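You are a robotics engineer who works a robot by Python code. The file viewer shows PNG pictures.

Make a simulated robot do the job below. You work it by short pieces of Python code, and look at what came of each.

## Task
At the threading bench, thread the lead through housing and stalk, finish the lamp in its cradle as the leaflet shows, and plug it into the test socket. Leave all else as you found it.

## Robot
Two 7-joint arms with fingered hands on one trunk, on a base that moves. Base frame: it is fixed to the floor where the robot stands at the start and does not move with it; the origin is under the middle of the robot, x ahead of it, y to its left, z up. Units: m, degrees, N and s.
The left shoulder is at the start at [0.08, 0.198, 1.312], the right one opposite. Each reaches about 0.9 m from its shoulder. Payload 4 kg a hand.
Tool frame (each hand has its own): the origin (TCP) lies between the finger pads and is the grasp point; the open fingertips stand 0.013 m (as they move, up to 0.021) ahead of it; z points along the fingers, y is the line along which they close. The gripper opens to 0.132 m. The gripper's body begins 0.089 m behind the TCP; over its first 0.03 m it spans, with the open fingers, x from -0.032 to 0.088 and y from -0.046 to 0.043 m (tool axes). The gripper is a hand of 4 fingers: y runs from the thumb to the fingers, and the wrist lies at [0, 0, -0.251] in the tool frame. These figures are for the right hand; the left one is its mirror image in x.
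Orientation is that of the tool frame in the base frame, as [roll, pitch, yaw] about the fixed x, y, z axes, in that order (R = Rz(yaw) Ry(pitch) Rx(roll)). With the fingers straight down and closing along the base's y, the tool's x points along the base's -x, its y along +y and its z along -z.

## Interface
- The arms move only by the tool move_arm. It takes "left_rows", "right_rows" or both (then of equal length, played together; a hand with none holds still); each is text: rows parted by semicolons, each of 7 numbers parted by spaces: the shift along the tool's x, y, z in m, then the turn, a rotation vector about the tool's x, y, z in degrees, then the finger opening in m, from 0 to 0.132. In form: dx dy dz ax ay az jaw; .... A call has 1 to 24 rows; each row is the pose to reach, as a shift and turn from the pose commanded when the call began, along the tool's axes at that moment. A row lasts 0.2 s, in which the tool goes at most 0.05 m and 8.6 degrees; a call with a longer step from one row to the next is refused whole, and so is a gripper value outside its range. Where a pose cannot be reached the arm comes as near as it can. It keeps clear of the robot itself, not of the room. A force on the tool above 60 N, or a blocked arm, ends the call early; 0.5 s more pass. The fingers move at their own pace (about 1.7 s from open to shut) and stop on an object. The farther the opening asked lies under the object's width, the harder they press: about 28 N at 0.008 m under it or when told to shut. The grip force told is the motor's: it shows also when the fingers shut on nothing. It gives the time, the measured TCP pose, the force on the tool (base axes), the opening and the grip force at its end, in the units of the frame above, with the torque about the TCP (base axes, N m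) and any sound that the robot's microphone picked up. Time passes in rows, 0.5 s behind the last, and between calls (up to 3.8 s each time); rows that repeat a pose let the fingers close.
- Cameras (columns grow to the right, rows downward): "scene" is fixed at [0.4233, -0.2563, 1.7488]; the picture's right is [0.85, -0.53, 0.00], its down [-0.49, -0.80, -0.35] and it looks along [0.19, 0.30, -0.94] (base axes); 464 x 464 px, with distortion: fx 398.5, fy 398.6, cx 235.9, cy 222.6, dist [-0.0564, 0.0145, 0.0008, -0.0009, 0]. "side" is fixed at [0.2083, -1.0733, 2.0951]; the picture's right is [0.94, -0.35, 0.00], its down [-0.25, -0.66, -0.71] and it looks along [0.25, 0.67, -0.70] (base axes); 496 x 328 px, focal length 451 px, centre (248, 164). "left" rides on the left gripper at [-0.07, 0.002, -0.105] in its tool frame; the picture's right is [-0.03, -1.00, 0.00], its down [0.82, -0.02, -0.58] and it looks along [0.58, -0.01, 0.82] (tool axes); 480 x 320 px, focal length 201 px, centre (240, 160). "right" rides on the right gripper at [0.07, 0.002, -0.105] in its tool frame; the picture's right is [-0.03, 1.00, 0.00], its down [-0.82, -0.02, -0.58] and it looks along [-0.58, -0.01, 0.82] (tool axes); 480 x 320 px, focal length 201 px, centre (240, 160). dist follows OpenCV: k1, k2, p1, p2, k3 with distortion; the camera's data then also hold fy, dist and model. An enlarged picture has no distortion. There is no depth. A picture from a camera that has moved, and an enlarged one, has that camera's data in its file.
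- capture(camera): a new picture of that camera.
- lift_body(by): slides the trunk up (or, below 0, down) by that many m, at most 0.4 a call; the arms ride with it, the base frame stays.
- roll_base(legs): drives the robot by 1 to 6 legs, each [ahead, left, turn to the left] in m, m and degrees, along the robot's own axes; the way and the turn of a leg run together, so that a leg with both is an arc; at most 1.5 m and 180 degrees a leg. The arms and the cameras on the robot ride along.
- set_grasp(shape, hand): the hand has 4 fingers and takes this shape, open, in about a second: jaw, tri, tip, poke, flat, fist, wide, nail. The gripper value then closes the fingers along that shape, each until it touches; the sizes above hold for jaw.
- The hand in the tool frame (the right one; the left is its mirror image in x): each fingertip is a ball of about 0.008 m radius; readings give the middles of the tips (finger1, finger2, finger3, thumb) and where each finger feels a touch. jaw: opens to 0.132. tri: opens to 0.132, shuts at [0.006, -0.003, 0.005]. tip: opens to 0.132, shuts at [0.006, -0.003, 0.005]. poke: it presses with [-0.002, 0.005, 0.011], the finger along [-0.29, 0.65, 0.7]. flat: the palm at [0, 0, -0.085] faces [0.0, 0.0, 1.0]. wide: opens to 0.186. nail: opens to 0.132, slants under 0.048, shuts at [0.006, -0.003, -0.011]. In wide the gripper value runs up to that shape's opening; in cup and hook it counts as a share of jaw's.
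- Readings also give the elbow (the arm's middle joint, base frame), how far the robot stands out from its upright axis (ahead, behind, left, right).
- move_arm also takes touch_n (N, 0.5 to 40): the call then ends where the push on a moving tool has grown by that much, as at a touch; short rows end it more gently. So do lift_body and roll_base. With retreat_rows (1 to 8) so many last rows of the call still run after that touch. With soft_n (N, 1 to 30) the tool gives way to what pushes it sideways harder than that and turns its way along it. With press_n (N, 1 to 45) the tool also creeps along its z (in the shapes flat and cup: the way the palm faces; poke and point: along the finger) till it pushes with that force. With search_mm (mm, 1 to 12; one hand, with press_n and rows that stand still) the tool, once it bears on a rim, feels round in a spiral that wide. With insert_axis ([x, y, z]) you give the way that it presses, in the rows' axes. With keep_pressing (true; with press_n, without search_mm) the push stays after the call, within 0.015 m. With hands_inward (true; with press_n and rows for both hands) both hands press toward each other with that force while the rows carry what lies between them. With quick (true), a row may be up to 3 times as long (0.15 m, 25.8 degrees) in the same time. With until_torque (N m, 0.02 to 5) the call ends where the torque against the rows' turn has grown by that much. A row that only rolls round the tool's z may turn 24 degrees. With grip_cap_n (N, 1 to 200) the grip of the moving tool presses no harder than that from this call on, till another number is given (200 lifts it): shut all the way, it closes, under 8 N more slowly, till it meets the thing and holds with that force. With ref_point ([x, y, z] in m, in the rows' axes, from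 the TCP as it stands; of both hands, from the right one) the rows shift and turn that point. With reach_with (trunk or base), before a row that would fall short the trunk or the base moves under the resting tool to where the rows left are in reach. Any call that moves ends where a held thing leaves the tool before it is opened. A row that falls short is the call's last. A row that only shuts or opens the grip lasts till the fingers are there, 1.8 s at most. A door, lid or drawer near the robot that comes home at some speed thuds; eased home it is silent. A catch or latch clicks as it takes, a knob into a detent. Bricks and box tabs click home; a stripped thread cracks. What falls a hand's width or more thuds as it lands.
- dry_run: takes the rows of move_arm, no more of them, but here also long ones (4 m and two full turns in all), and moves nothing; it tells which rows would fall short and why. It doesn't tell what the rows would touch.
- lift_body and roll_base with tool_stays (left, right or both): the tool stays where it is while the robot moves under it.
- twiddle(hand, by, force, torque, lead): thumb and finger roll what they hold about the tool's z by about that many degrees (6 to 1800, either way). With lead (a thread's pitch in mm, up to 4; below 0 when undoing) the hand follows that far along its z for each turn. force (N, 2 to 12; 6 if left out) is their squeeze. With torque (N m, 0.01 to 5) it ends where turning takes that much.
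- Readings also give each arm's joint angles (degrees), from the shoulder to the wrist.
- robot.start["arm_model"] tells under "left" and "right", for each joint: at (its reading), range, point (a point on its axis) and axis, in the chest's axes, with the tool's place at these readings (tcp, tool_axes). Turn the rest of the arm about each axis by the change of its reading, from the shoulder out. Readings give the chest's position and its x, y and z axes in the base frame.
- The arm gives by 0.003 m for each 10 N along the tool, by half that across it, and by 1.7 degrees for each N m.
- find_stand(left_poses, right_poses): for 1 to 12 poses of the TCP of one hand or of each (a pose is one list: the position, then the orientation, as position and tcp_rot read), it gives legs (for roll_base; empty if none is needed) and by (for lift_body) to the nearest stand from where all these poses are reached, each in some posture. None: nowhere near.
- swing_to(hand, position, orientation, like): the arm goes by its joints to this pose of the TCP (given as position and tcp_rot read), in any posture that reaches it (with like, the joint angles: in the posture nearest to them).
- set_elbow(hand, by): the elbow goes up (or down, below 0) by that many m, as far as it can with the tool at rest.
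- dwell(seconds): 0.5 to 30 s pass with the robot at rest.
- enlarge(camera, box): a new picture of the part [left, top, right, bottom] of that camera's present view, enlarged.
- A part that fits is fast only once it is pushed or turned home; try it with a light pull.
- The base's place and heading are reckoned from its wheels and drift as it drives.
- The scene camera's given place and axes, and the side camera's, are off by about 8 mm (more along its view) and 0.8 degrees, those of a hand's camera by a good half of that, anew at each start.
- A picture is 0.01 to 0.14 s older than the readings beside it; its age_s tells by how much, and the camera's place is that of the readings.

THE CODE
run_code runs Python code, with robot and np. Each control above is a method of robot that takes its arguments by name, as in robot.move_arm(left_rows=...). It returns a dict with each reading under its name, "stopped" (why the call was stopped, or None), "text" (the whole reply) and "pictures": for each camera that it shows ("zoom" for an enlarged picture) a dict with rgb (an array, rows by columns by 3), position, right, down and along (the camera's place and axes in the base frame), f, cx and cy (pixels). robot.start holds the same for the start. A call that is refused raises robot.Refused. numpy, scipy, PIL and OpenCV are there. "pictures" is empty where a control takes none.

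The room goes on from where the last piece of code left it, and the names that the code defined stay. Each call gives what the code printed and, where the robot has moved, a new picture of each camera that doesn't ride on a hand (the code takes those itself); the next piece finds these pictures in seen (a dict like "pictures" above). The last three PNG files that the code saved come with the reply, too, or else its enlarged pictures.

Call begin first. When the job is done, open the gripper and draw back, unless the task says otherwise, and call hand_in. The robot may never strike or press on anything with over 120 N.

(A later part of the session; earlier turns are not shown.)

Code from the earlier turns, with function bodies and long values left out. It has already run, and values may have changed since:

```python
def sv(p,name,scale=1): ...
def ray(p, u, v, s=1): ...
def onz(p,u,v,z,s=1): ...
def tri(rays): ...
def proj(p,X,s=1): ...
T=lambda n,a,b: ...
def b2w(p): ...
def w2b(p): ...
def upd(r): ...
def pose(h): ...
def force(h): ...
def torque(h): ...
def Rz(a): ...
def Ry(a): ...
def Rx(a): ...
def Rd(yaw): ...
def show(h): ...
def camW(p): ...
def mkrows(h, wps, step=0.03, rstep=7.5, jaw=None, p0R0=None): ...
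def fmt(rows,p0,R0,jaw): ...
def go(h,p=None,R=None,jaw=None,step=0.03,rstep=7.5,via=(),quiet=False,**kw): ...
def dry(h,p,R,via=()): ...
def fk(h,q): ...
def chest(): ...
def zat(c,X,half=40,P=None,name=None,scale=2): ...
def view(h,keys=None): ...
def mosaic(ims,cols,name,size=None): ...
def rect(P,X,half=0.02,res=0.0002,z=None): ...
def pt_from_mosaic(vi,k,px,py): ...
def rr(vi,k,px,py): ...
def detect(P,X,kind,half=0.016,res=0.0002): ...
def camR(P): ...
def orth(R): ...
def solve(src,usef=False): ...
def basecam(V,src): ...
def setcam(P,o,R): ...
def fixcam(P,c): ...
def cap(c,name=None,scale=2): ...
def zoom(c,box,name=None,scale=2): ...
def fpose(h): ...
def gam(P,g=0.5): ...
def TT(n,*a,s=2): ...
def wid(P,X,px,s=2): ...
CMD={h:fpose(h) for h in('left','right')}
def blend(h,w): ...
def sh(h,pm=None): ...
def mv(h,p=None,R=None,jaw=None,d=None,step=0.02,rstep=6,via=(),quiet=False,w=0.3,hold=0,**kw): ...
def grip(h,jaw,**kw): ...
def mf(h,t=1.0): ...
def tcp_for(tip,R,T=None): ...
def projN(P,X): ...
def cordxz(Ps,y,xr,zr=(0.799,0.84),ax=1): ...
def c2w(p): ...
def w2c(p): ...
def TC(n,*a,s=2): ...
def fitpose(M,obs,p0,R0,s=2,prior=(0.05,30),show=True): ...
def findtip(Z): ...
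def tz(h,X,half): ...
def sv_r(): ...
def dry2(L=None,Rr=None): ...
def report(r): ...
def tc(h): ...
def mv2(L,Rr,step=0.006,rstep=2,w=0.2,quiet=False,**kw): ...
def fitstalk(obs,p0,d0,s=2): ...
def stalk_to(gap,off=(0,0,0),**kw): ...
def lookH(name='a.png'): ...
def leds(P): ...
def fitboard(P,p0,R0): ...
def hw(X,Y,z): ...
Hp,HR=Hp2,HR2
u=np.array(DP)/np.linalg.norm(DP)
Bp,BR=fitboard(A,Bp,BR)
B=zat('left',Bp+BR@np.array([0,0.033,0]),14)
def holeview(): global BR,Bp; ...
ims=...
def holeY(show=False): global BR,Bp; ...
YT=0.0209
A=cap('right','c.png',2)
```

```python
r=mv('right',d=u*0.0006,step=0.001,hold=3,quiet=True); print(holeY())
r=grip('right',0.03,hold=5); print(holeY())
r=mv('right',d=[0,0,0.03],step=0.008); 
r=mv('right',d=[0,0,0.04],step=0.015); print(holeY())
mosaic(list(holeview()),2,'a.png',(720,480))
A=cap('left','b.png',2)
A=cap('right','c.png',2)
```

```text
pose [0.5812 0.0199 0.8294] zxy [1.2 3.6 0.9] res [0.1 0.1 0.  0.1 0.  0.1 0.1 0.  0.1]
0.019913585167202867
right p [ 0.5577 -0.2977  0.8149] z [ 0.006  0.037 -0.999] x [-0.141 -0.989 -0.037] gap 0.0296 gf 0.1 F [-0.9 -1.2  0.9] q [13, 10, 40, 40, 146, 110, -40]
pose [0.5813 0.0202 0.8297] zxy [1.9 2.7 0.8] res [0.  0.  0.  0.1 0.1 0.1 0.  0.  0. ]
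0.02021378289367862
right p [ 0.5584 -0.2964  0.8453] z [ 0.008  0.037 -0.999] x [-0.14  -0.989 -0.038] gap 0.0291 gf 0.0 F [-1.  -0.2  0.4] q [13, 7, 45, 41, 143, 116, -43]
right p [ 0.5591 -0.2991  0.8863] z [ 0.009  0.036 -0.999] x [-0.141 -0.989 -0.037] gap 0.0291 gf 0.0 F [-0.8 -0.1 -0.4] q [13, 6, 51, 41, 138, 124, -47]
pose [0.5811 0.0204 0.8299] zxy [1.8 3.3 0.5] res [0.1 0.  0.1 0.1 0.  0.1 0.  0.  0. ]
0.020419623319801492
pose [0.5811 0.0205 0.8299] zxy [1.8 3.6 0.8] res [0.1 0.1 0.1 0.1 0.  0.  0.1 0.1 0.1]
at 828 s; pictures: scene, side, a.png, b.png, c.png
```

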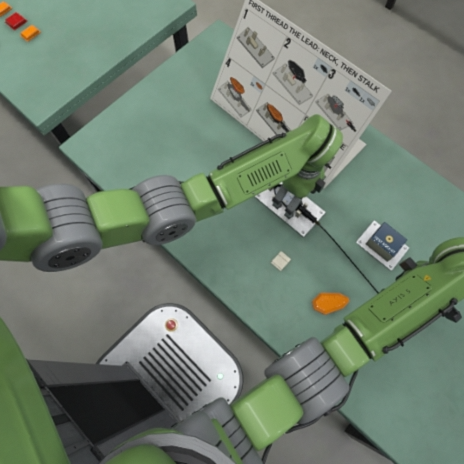

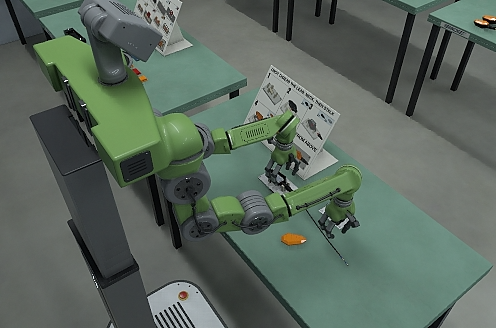

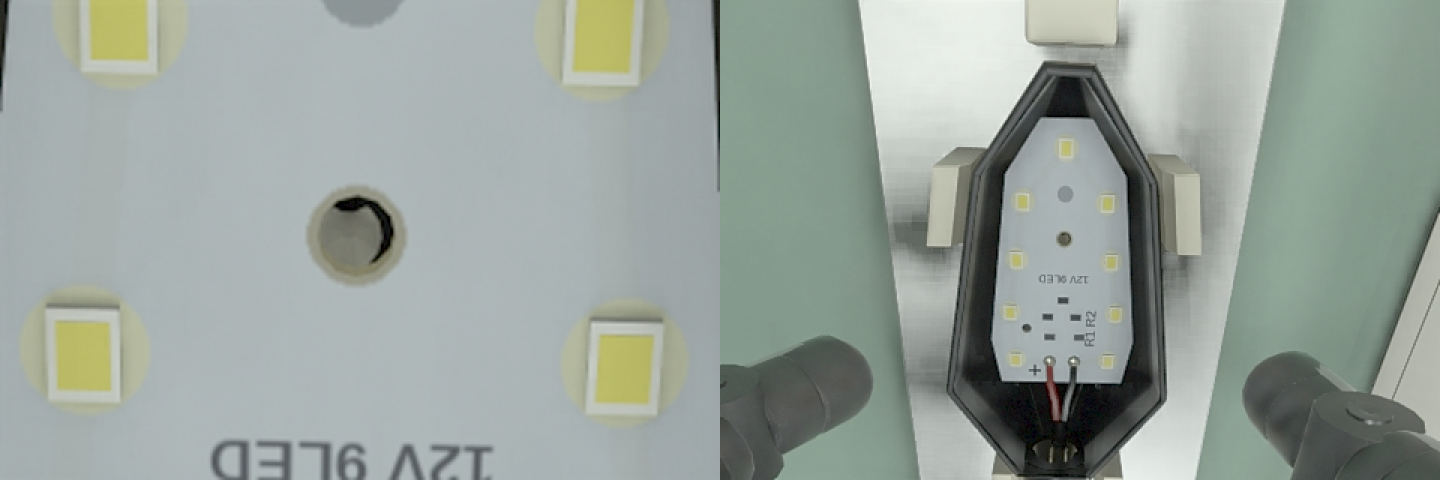

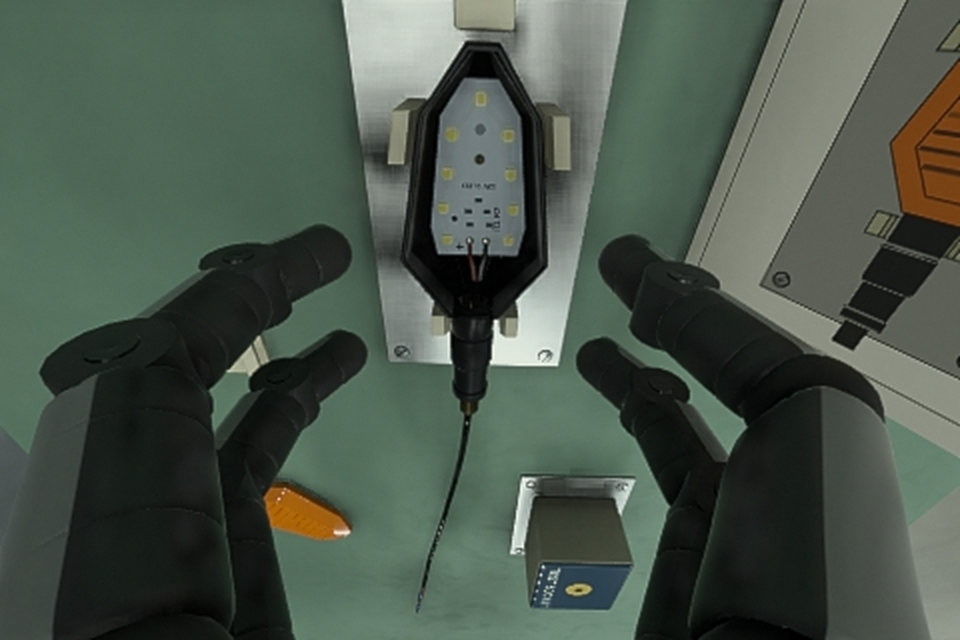

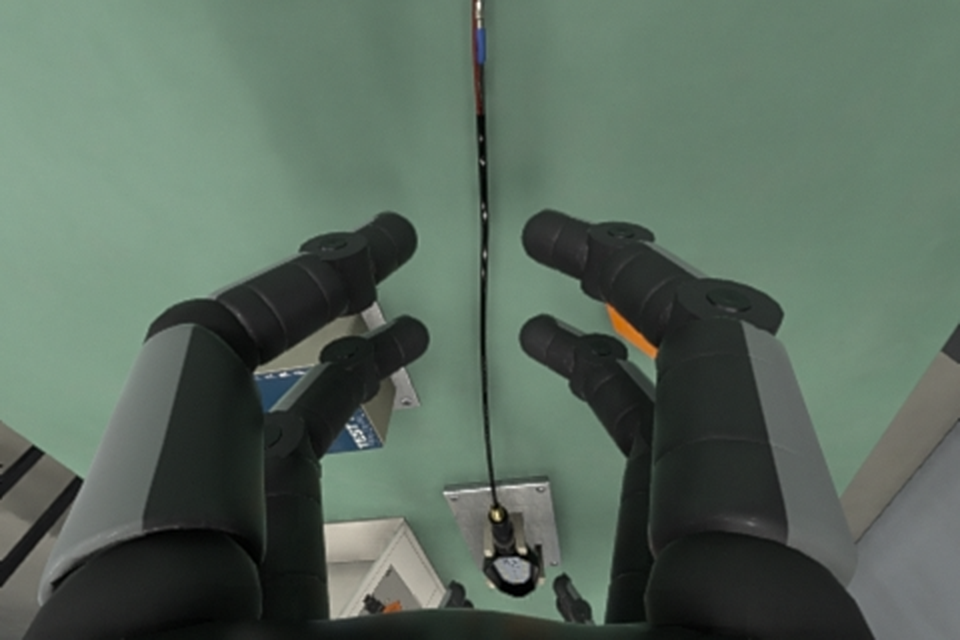

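```python
r=mv('right',[0.50,-0.27,0.90],Rd(20),jaw=0.09)
Rl=Rd(-37)
ax=np.array([np.cos(np.radians(-37)),np.sin(np.radians(-37)),0])
c=np.array([0.46,-0.222,0.87])
r=mv('right',c+0.02*ax,Rl,hold=2)
L1=cap('right','a.png',2)
L1z=zat('right',[0.462,-0.223,0.805],70); sv(gam(L1z,0.9),'b.png',3)
```

```text
right p [ 0.4995 -0.2706  0.9002] z [-0.     0.001 -1.   ] x [-0.94  -0.342 -0.   ] gap 0.0887 gf 0.0 F [ 0.5  0.8 -0.1] q [10, -8, 55, 60, 127, 138, 7]
right p [ 0.4756 -0.2344  0.87  ] z [-0.002 -0.    -1.   ] x [-0.796  0.605  0.001] gap 0.0887 gf 0.0 F [-0.3 -0.1 -0.3] q [5, -8, 42, 75, 126, 139, 68]
at 833 s; pictures: scene, side, a.png, b.png
```

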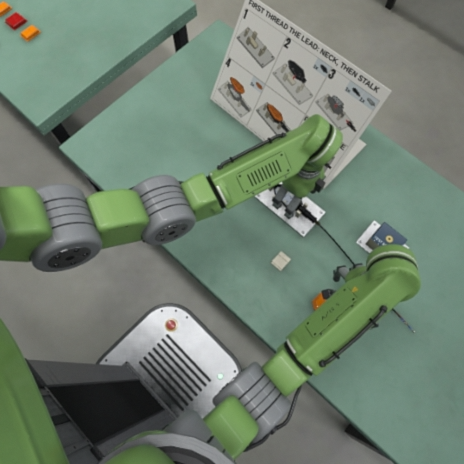

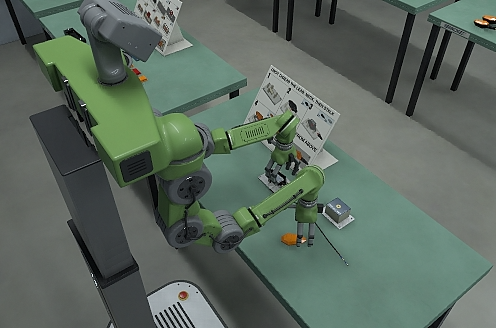

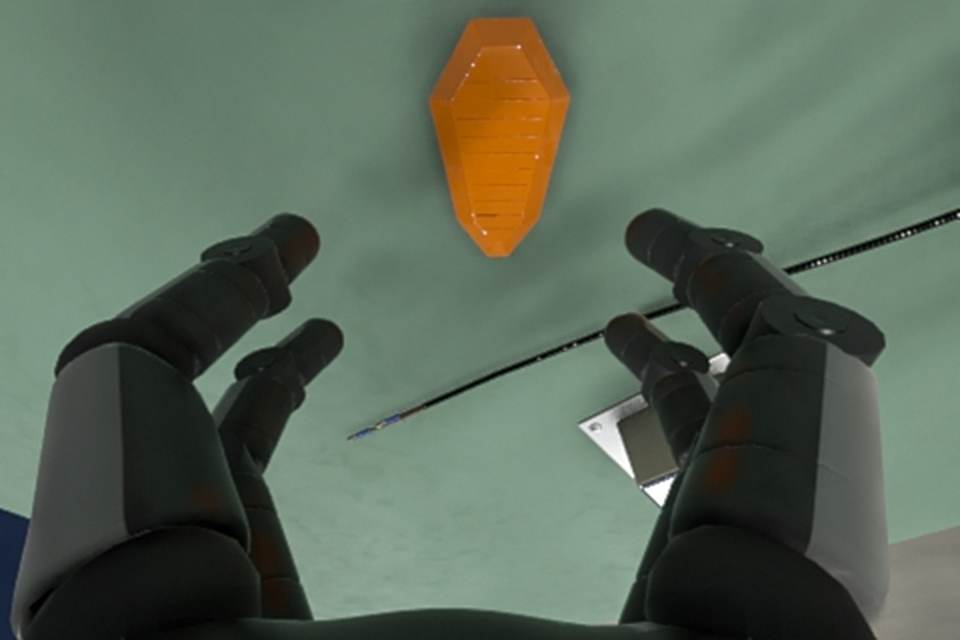

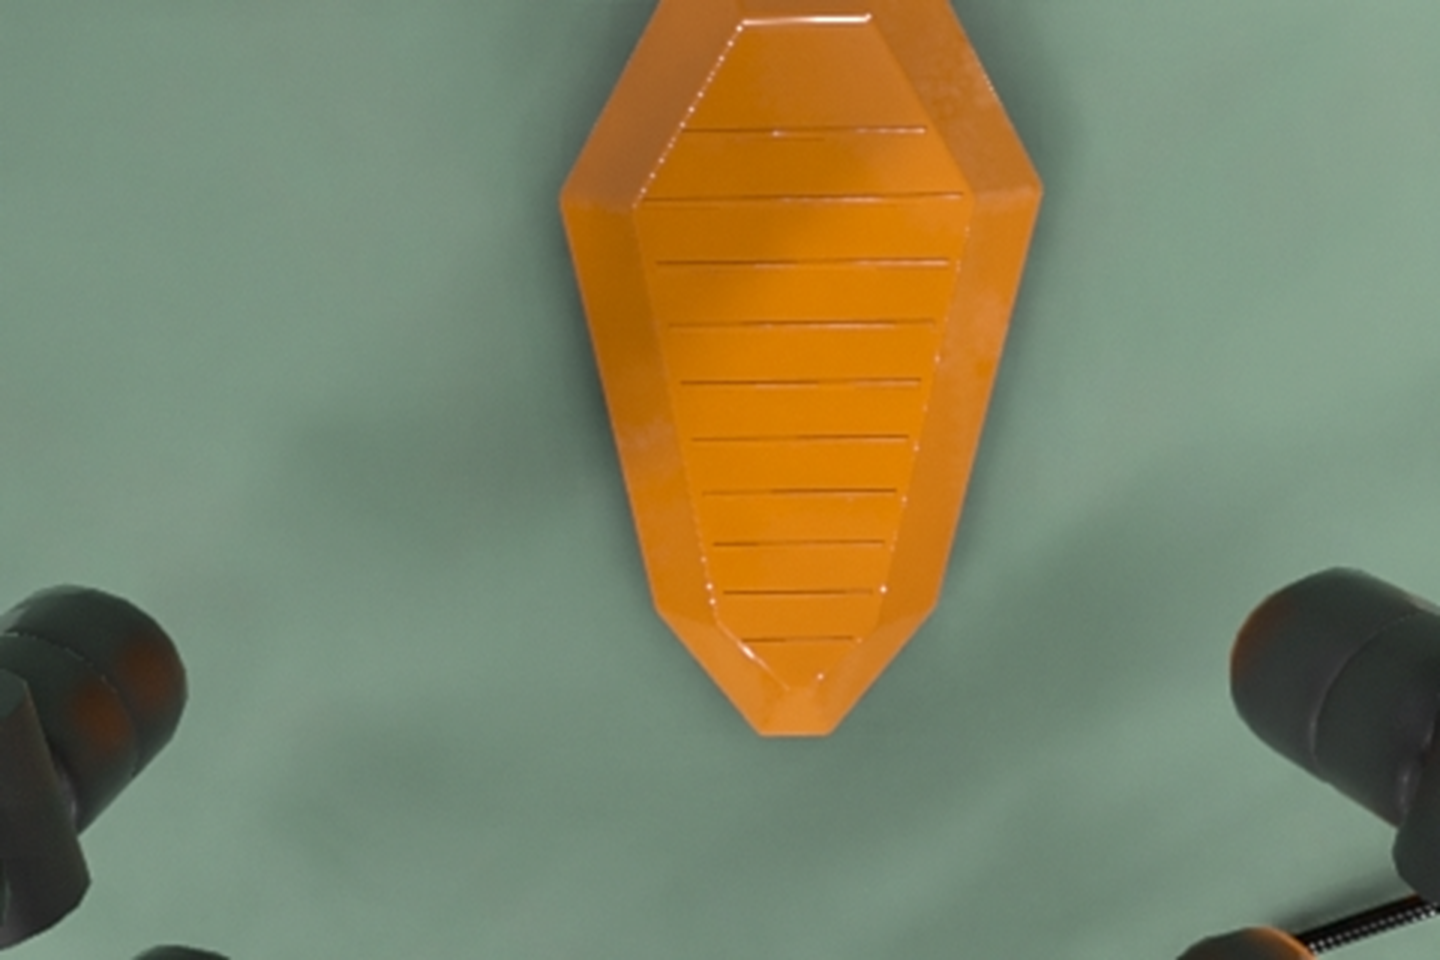

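```python
L1z=zoom('right',[190,0,310,135]); sv(gam(L1z,0.9),'a.png',3)
r=mv('right',[0.46,-0.222,0.87]-0.055*ax,Rl)
r=mv('right',np.array([0.46,-0.222,0.84])-0.055*ax,Rl,hold=2)
L2z=zat('right',[0.462,-0.223,0.805],60); sv(gam(L2z,0.9),'b.png',3)
L3z=zat('left',[0.462,-0.223,0.805],28); sv(gam(L3z,0.9),'c.png',3)
```

```text
right p [ 0.4147 -0.1886  0.869 ] z [-0.002  0.    -1.   ] x [-0.797  0.603  0.002] gap 0.0887 gf 0.1 F [-0.2 -1.1  1.4] q [-1, -22, 44, 87, 124, 142, 72]
right p [ 0.4149 -0.1892  0.8401] z [-0.003  0.    -1.   ] x [-0.798  0.603  0.003] gap 0.0887 gf 0.1 F [0.1 0.6 0. ] q [-1, -19, 38, 87, 129, 135, 77]
at 835 s; pictures: scene, side, a.png, b.png, c.png
```

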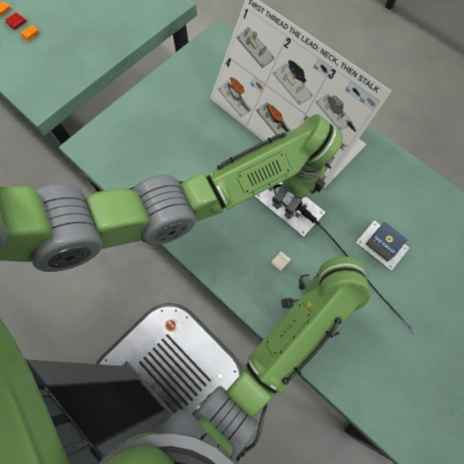

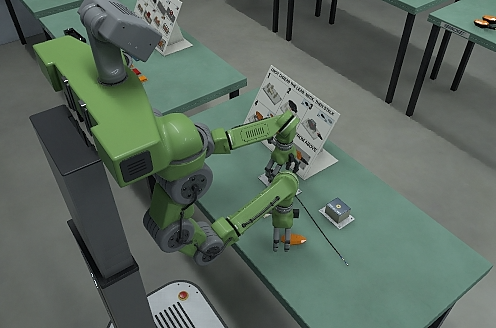

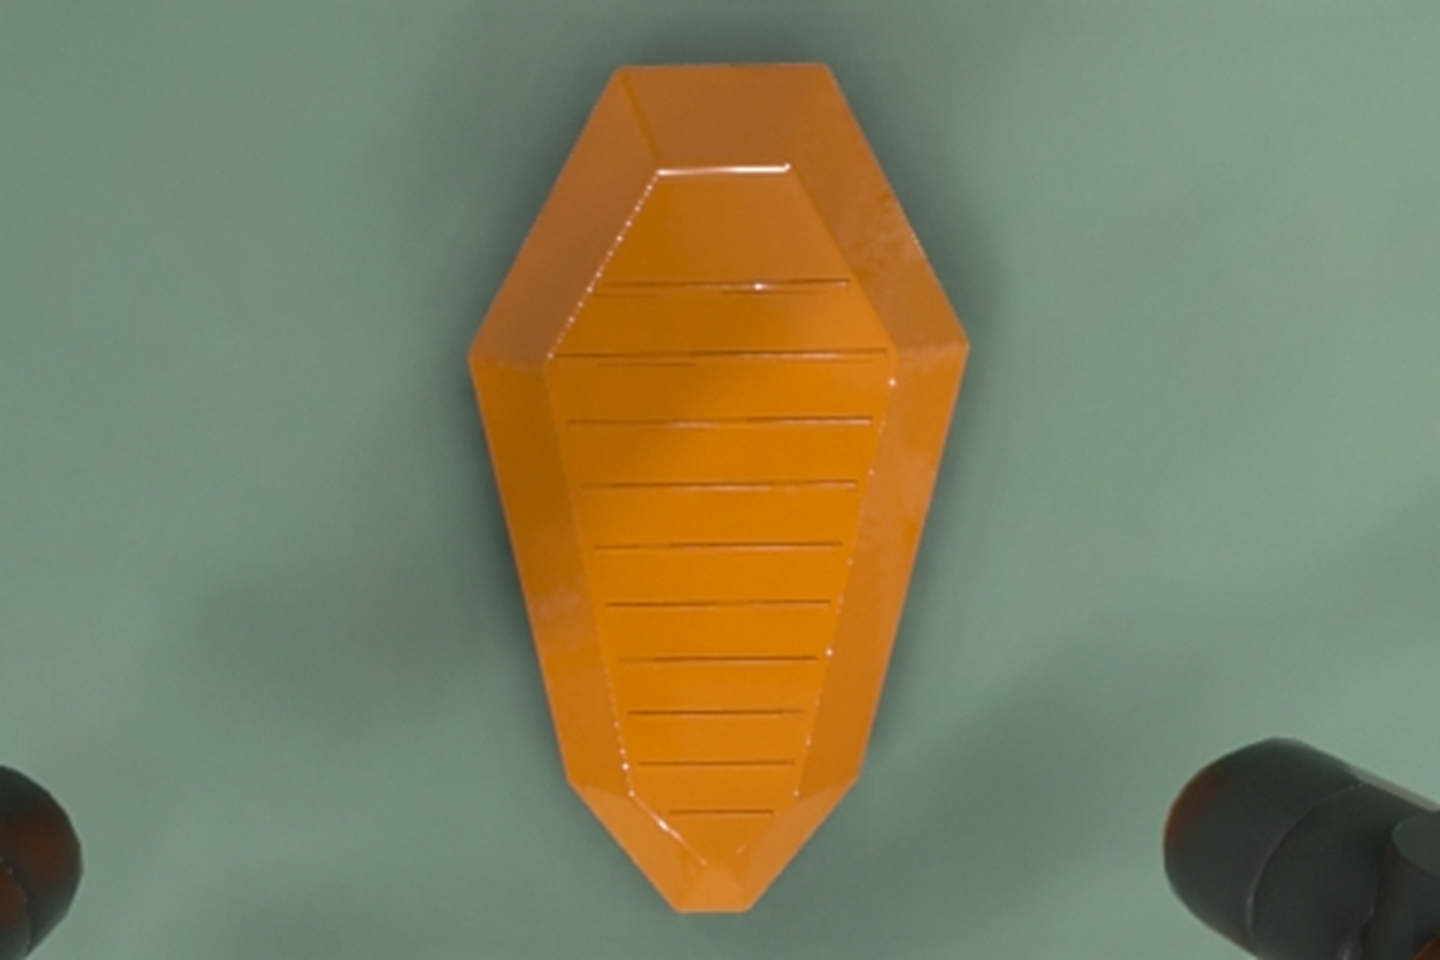

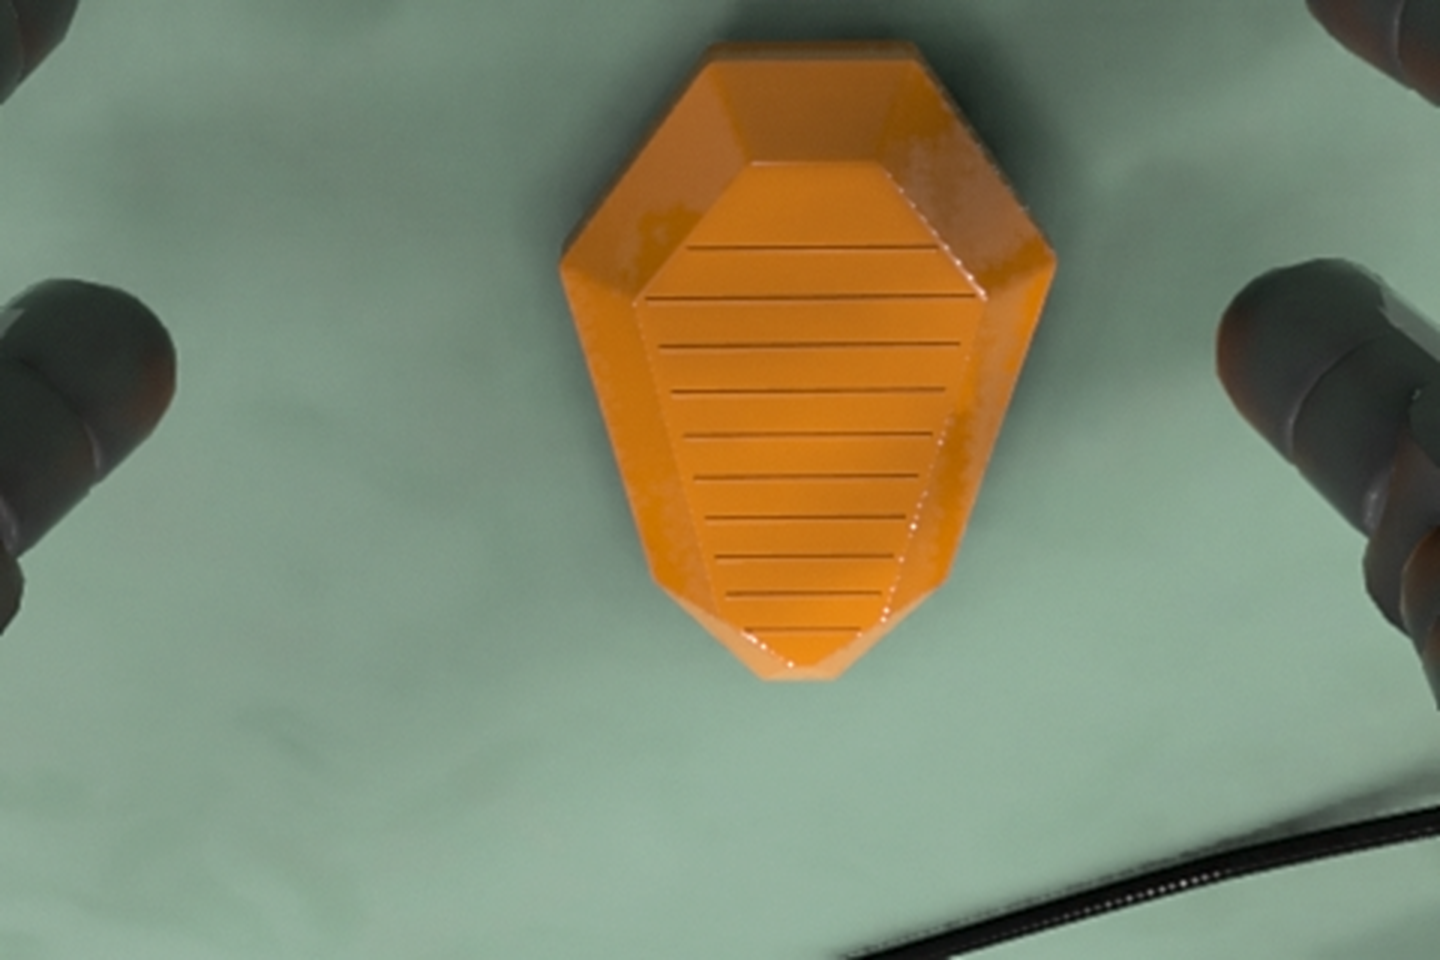

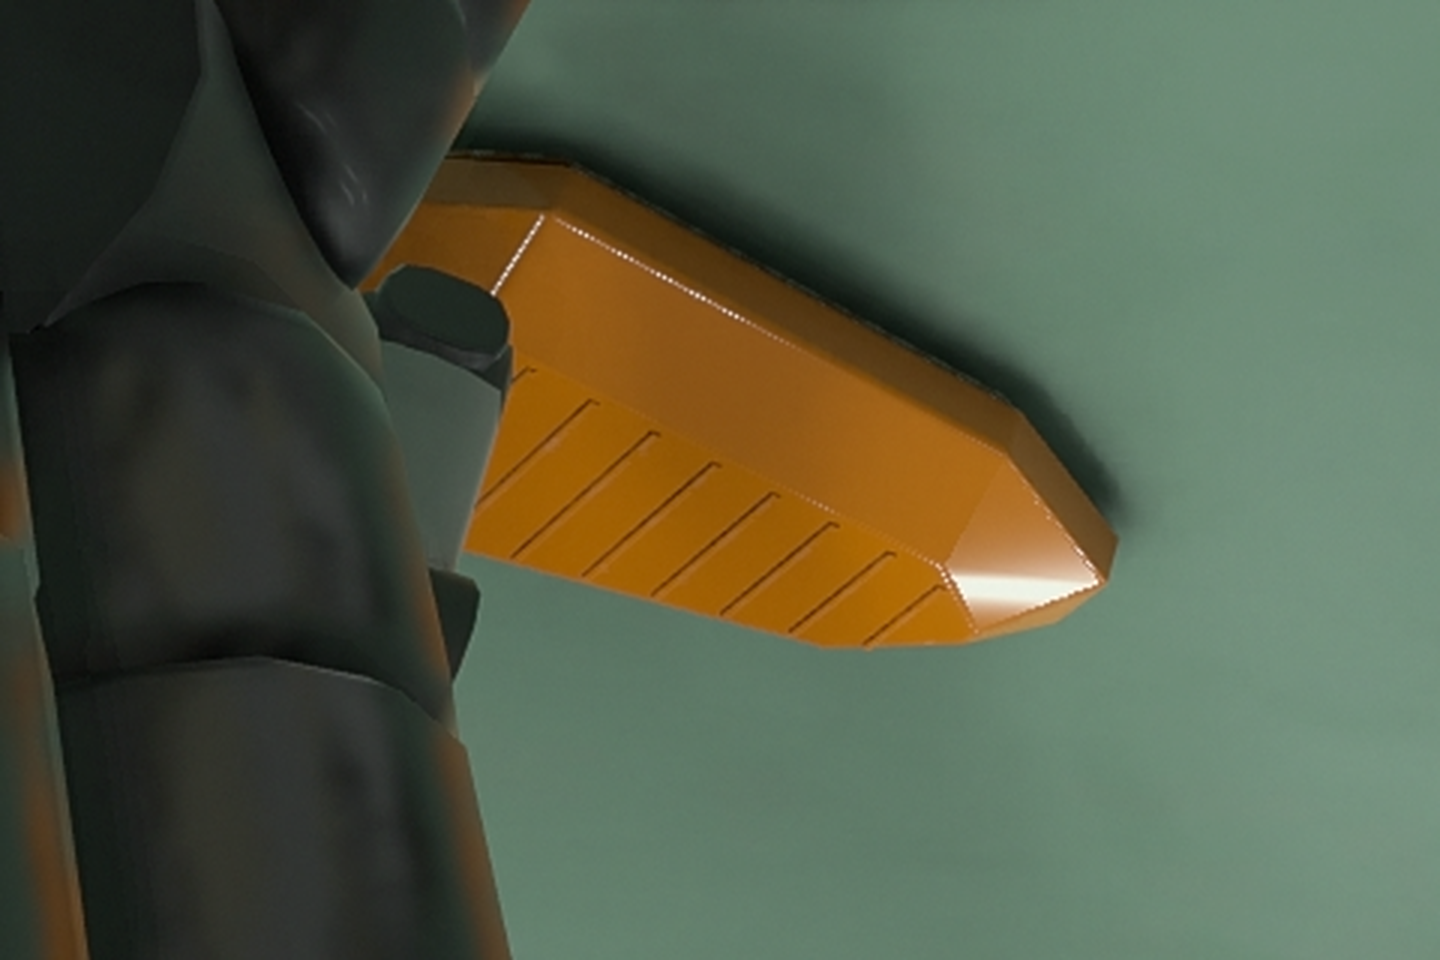

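```python
pts={'rf':[(L1z,617,67),(L2z,712,62)],'rn':[(L1z,828,64),(L2z,919,60)],
'wf':[(L1z,468,356),(L2z,558,268)],'wn':[(L1z,969,346),(L2z,1056,260),(L3z,548,210)],
'ff':[(L1z,567,779),(L2z,653,579)],'fn':[(L1z,859,777),(L2z,948,579),(L3z,1005,452)],
'tf':[(L1z,677,911),(L2z,765,680)],'tn':[(L1z,749,910),(L2z,835,679),(L3z,1105,582)],
'Trf':[(L1z,658,173),(L2z,752,163)],'Trn':[(L1z,788,167),(L2z,881,162)],
'Twf':[(L1z,548,358),(L2z,635,302)],'Twn':[(L1z,893,355),(L2z,985,297)],
'Tff':[(L1z,631,793),(L2z,714,618)],'Tfn':[(L1z,797,793),(L2z,885,620),(L3z,942,565)]}
LP={}
for k,v in pts.items():
    LP[k]=TT(k,*v[:2],s=3)
    if len(v)>2: TT(k+'3',*v,s=3)
```

```text
rf [ 0.419  -0.1905  0.8057] [0. 0.]
rn [ 0.4311 -0.1748  0.8056] [0. 0.]
wf [ 0.4279 -0.2178  0.8059] [0.2 0.2]
wn [ 0.4594 -0.1767  0.8054] [0.1 0.1]
wn3 [ 0.4583 -0.1765  0.8077] [0.7 0.5 0.3]
ff [ 0.4691 -0.2392  0.806 ] [0.1 0.1]
fn [ 0.4909 -0.2112  0.8062] [0.1 0.1]
fn3 [ 0.4899 -0.2108  0.8078] [0.4 0.4 0.2]
tf [ 0.4913 -0.2394  0.8065] [0. 0.]
tn [ 0.4969 -0.2322  0.8064] [0.2 0.2]
tn3 [ 0.4959 -0.2316  0.808 ] [0.3 0.5 0.3]
Trf [ 0.4278 -0.1925  0.8109] [0. 0.]
Trn [ 0.435  -0.1826  0.8114] [0.1 0.1]
Twf [ 0.4327 -0.2107  0.8128] [0.3 0.3]
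Twn [ 0.4542 -0.1833  0.812 ] [0.1 0.1]
Tff [ 0.4729 -0.2325  0.8134] [0.3 0.3]
Tfn [ 0.485  -0.217   0.8138] [0.1 0.1]
Tfn3 [ 0.4851 -0.2171  0.8142] [0.3 0.4 0.6]
at 835 s; pictures: none, as the robot has not moved
```

```python
Lo=np.array([0.4433,-0.1970,0.807]); lyaw=-37.4
ax=np.array([np.cos(np.radians(lyaw)),np.sin(np.radians(lyaw)),0])
Rl=Rd(lyaw)
g=Lo+0.0235*ax
r=mv('right',[g[0],g[1],0.845],Rl,jaw=0.066,hold=3)
tc('right')
r=mv('right',[g[0],g[1],0.822],Rl,step=0.006,hold=2)
tc('right'); print(mf('right'))
A=cap('right','a.png',2)
```

```text
right p [ 0.4615 -0.2115  0.8445] z [-0.002 -0.    -1.   ] x [-0.797  0.603  0.002] gap 0.0642 gf 0.0 F [-0.1 -0.2 -0.7] q [2, -10, 38, 78, 130, 134, 75]
right touch None 
   tips [[0.0185, 0.0409, 0.0055], [-0.0178, 0.0401, 0.0055], [-0.0185, -0.0403, 0.0052], [0.0196, -0.0395, 0.0051]] gf 0.0
right p [ 0.4615 -0.2112  0.8221] z [-0.003  0.001 -1.   ] x [-0.797  0.603  0.003] gap 0.0659 gf 0.1 F [-0.4 -0.5  0.4] q [2, -9, 34, 77, 133, 128, 78]
right touch None 
   tips [[0.0183, 0.0405, 0.0045], [-0.0182, 0.0405, 0.0047], [-0.0183, -0.0403, 0.0043], [0.0194, -0.0415, 0.0052]] gf 0.1
[ 0.2943 -0.1392 -0.14  ]
at 839 s; pictures: scene, side, a.png
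```

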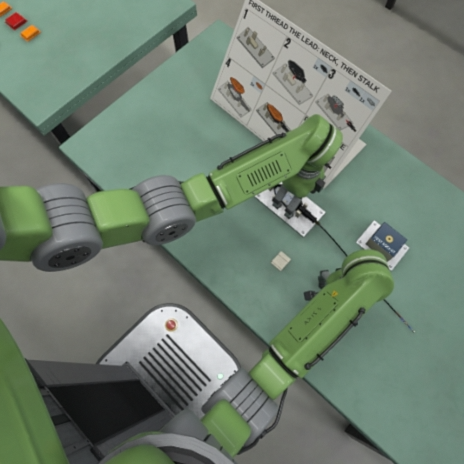

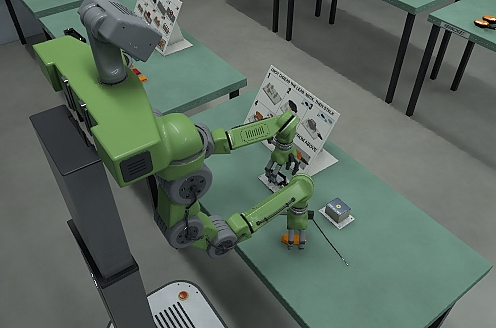

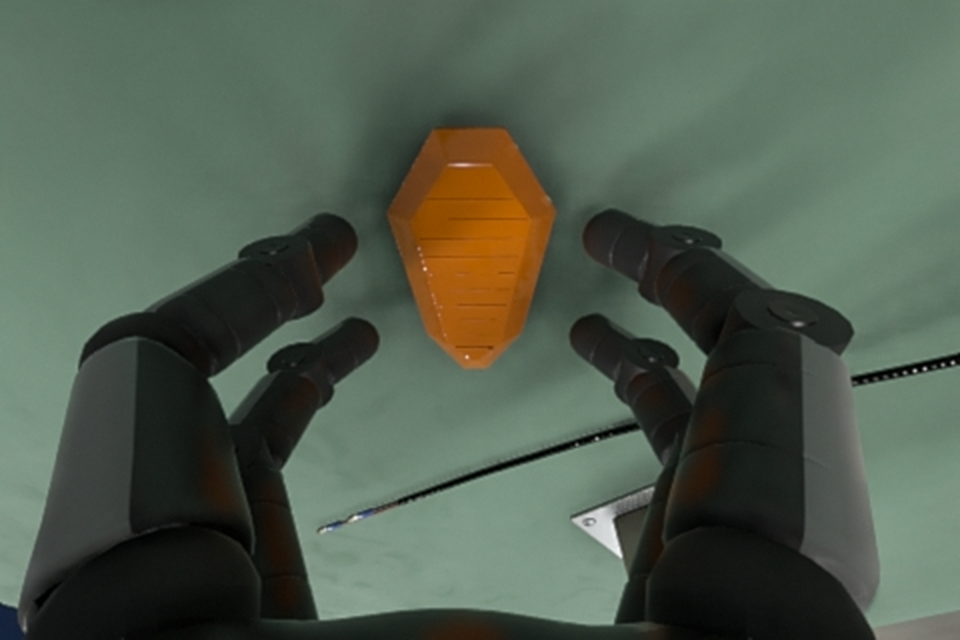

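```python
r=mv('right',[g[0],g[1],0.816],Rl,step=0.003,hold=1)
r=mv('right',d=[0,0,0],hold=5,press_n=2.5)
print(mf('right')); tc('right')
r=mv('right',d=[0,0,0],jaw=0.0,hold=10,press_n=2.5,grip_cap_n=8)
print(mf('right')); tc('right')
A=cap('right','a.png',2)
```

```text
right p [ 0.4614 -0.2104  0.8163] z [ 0.003 -0.006 -1.   ] x [-0.792  0.61  -0.005] gap 0.0659 gf 0.2 F [ 0.1 -0.4 -0.4] q [1, -9, 33, 77, 134, 127, 80]
right p [ 0.4625 -0.2106  0.8145] z [ 0.007 -0.    -1.   ] x [-0.793  0.61  -0.006] gap 0.0657 gf 0.0 F [-0.4  0.1  1.9] q [2, -8, 32, 78, 135, 126, 81]
[-0.0763 -0.0937  3.08  ]
right touch [[0.0203, 0.0425, 0.0147], None, [-0.016, -0.0414, 0.0153], None] 
   tips [[0.0177, 0.0416, 0.0058], [-0.0182, 0.0405, 0.0047], [-0.0175, -0.0398, 0.0065], [0.0194, -0.0415, 0.0052]] gf 0.1
right p [ 0.4626 -0.2107  0.8157] z [ 0.004 -0.003 -1.   ] x [-0.792  0.61  -0.006] gap 0.0384 gf 5.2 F [-0.6  0.2  2. ] q [2, -8, 32, 77, 135, 126, 80]
[-0.3303 -0.668   2.63  ]
right touch [[0.0204, 0.0288, 0.0082], [-0.017, 0.0216, 0.0082], [-0.0179, -0.0173, 0.0077], [0.0194, -0.0215, 0.0073]] 
   tips [[0.0187, 0.0348, 0.0052], [-0.0186, 0.0262, 0.0057], [-0.0181, -0.0224, 0.005], [0.0202, -0.0278, 0.0046]] gf 4.9
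at 847 s; pictures: scene, side, a.png
```

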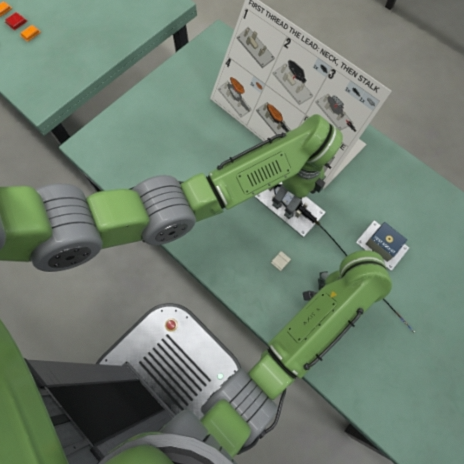

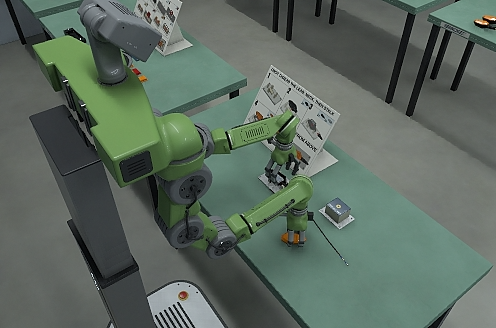

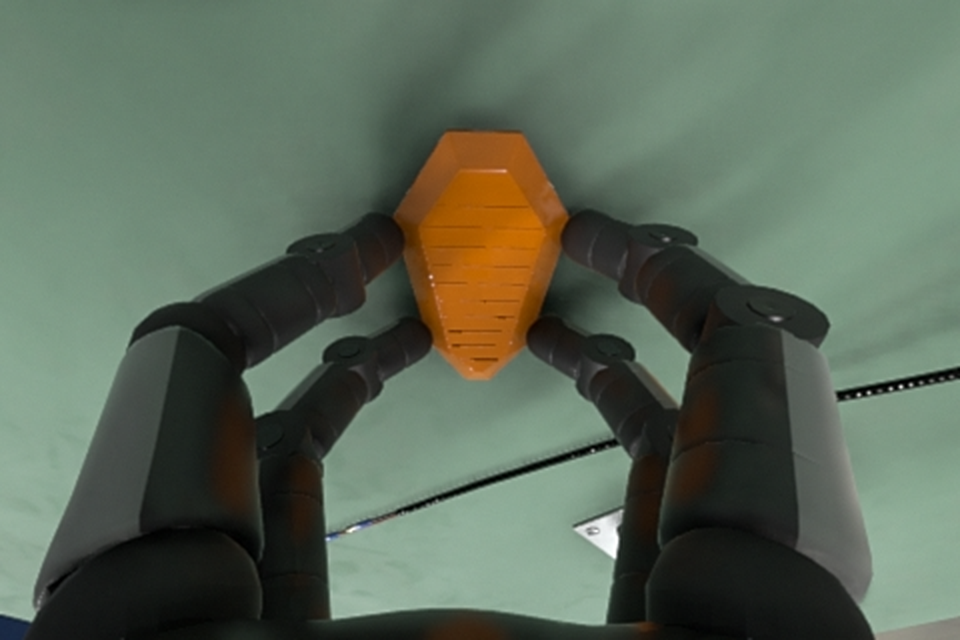

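```python
r=mv('right',d=[0,0,0.006],step=0.002,hold=3)
tc('right')
A=cap('right','a.png',2)
B=zat('side',[0.462,-0.21,0.81],22,name='b.png',scale=2)
```

```text
right p [ 0.4635 -0.2107  0.8204] z [ 0.005 -0.002 -1.   ] x [-0.792  0.61  -0.005] gap 0.0331 gf 7.6 F [0.1 0.6 1.6] q [2, -9, 33, 78, 134, 127, 80]
right touch [[0.0221, 0.027, 0.0131], [-0.0145, 0.0209, 0.013], [-0.0146, -0.017, 0.0128], [0.0189, -0.0175, 0.0095]] 
   tips [[0.0176, 0.0288, 0.0049], [-0.0176, 0.0215, 0.0053], [-0.0178, -0.0194, 0.0054], [0.0197, -0.0211, 0.0043]] gf 7.6
at 848 s; pictures: scene, side, a.png, b.png
```

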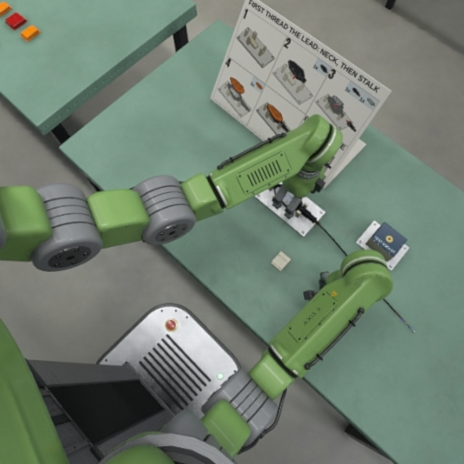

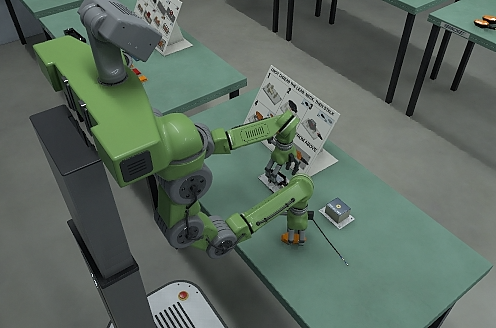

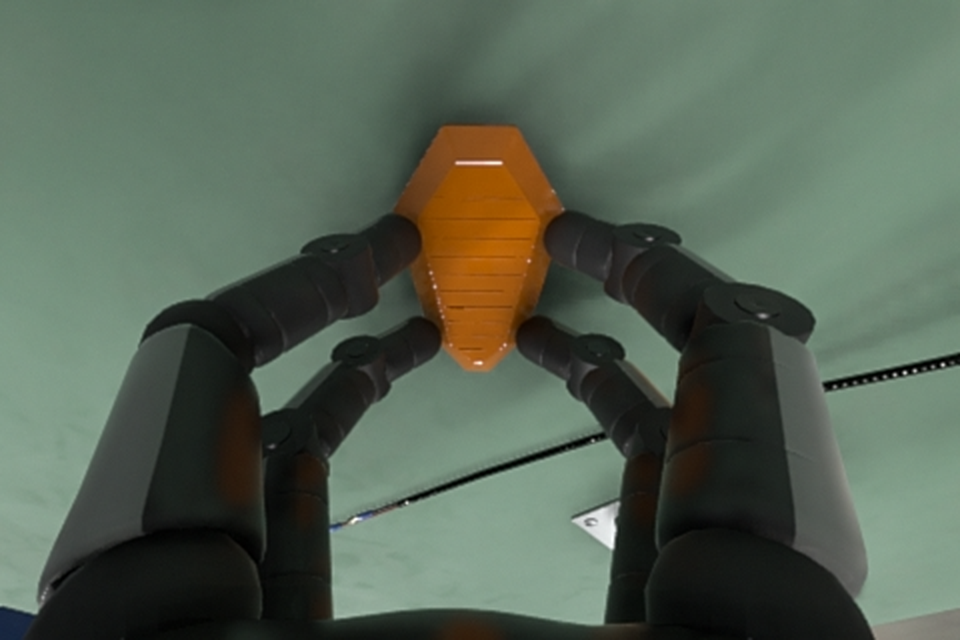

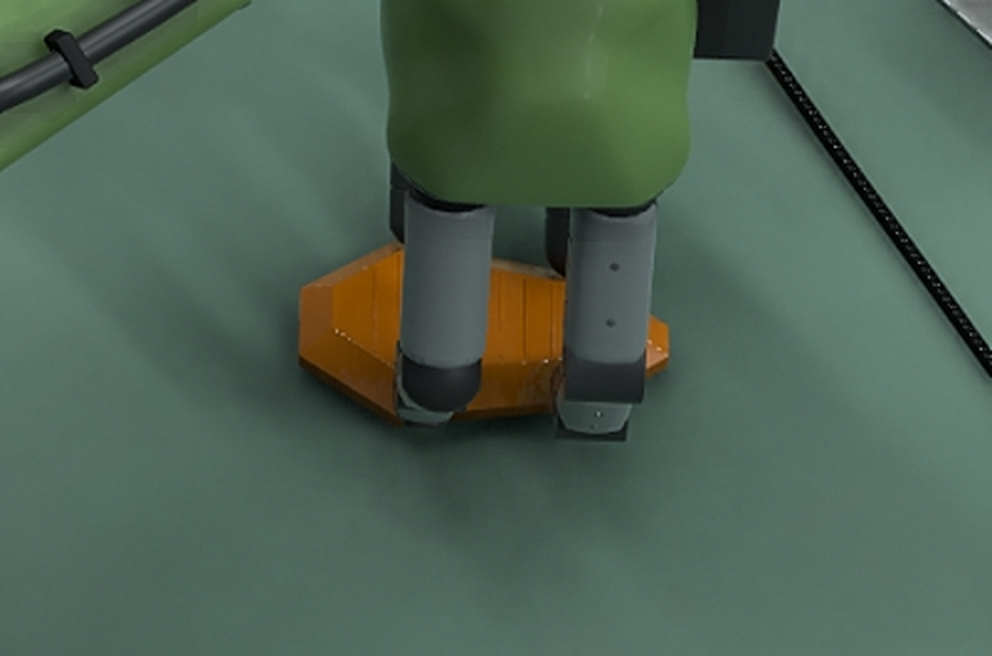

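```python
r=grip('right',0.058,hold=5)
r=mv('right',[g[0],g[1],0.816],Rl,step=0.003,hold=1)
r=mv('right',d=[0,0,0],hold=5,press_n=3)
r=mv('right',d=[0,0,0],jaw=0.0,hold=8,press_n=4,grip_cap_n=6)
tc('right')
r=mv('right',d=[0,0,0],jaw=0.0,hold=12,press_n=14,grip_cap_n=10)
print(mf('right')); tc('right')
A=cap('right','a.png',2)
```

```text
right p [ 0.4631 -0.2105  0.82  ] z [ 0.005 -0.003 -1.   ] x [-0.793  0.609 -0.006] gap 0.0582 gf 0.1 F [0.  0.1 0.1] q [2, -9, 33, 78, 134, 127, 80]
right p [ 0.4612 -0.2103  0.8146] z [-0.002  0.002 -1.   ] x [-0.796  0.605  0.003] gap 0.0583 gf 0.0 F [0.2 0.7 2.2] q [2, -8, 32, 77, 135, 126, 80]
right p [ 0.4613 -0.21    0.8145] z [-0.001  0.001 -1.   ] x [-0.796  0.606  0.001] gap 0.0583 gf 0.1 F [-0.3 -0.7  4.6] q [2, -8, 32, 77, 135, 126, 80]
right p [ 0.4617 -0.2101  0.8144] z [-0.002  0.002 -1.   ] x [-0.796  0.606  0.003] gap 0.0413 gf 4.7 F [-0.2  1.   2. ] q [2, -8, 32, 77, 135, 126, 80]
right touch [[0.0197, 0.0255, 0.0082], [-0.017, 0.018, 0.0076], [-0.0176, -0.0186, 0.0071], [0.0192, -0.0253, 0.0085]] 
   tips [[0.0178, 0.0315, 0.0049], [-0.018, 0.0231, 0.0052], [-0.0176, -0.0248, 0.005], [0.0189, -0.0299, 0.0048]] gf 4.7
right p [ 0.4625 -0.2098  0.8142] z [ 0.003  0.001 -1.   ] x [-0.795  0.606 -0.002] gap 0.0426 gf 4.9 F [-3.7 -0.3 16.4] q [2, -8, 32, 77, 135, 126, 80]
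[-3.1453 -0.3638 15.41  ]
right touch [[0.0195, 0.028, 0.0107], [-0.0174, 0.018, 0.0079], [-0.0184, -0.0227, 0.0109], [0.0194, -0.0257, 0.0076]] 
   tips [[0.0178, 0.0315, 0.0049], [-0.018, 0.0231, 0.0052], [-0.0176, -0.0248, 0.005], [0.0189, -0.0299, 0.0048]] gf 5.0
at 859 s; pictures: scene, side, a.png
```

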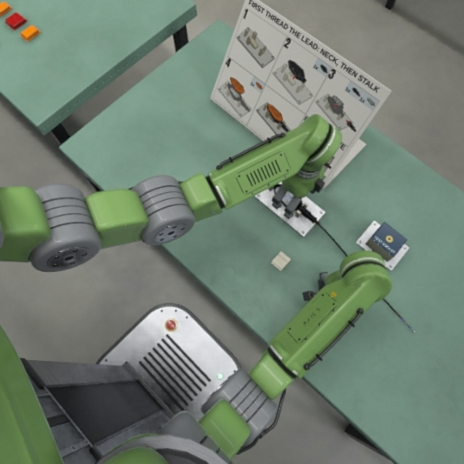

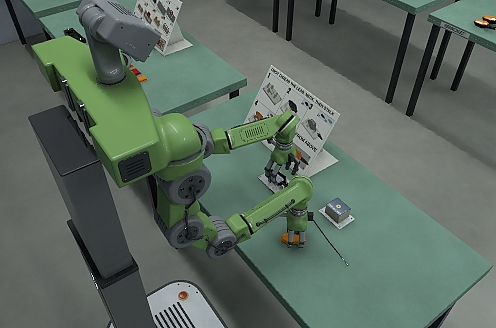

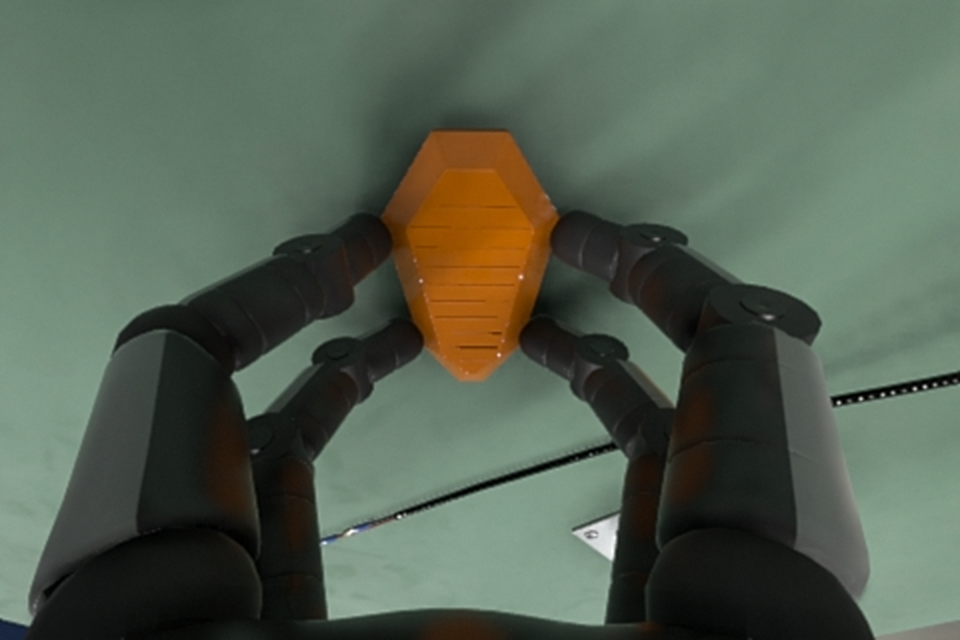

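```python
print(CMD['right'][0])
r=mv('right',[CMD['right'][0][0],CMD['right'][0][1],0.8205],step=0.002,hold=3)
print(mf('right'));tc('right')
A=cap('right','a.png',2)
B=zat('side',[0.462,-0.21,0.81],22,name='b.png',scale=2)
```

```text
[ 0.4625 -0.2098  0.8142]
right p [ 0.4613 -0.2106  0.8139] z [-0.002  0.002 -1.   ] x [-0.796  0.606  0.003] gap 0.042 gf 5.0 F [1.5 0.7 3.4] q [2, -8, 32, 77, 135, 126, 80]
[0.8715 0.4847 2.9   ]
right touch [[0.0206, 0.0258, 0.0071], [-0.0177, 0.018, 0.0069], [-0.0181, -0.0187, 0.0063], [0.019, -0.0262, 0.0072]] 
   tips [[0.0178, 0.0315, 0.0049], [-0.018, 0.0231, 0.0052], [-0.0187, -0.0241, 0.0051], [0.0189, -0.0299, 0.0048]] gf 5.1
at 862 s; pictures: scene, side, a.png, b.png
```

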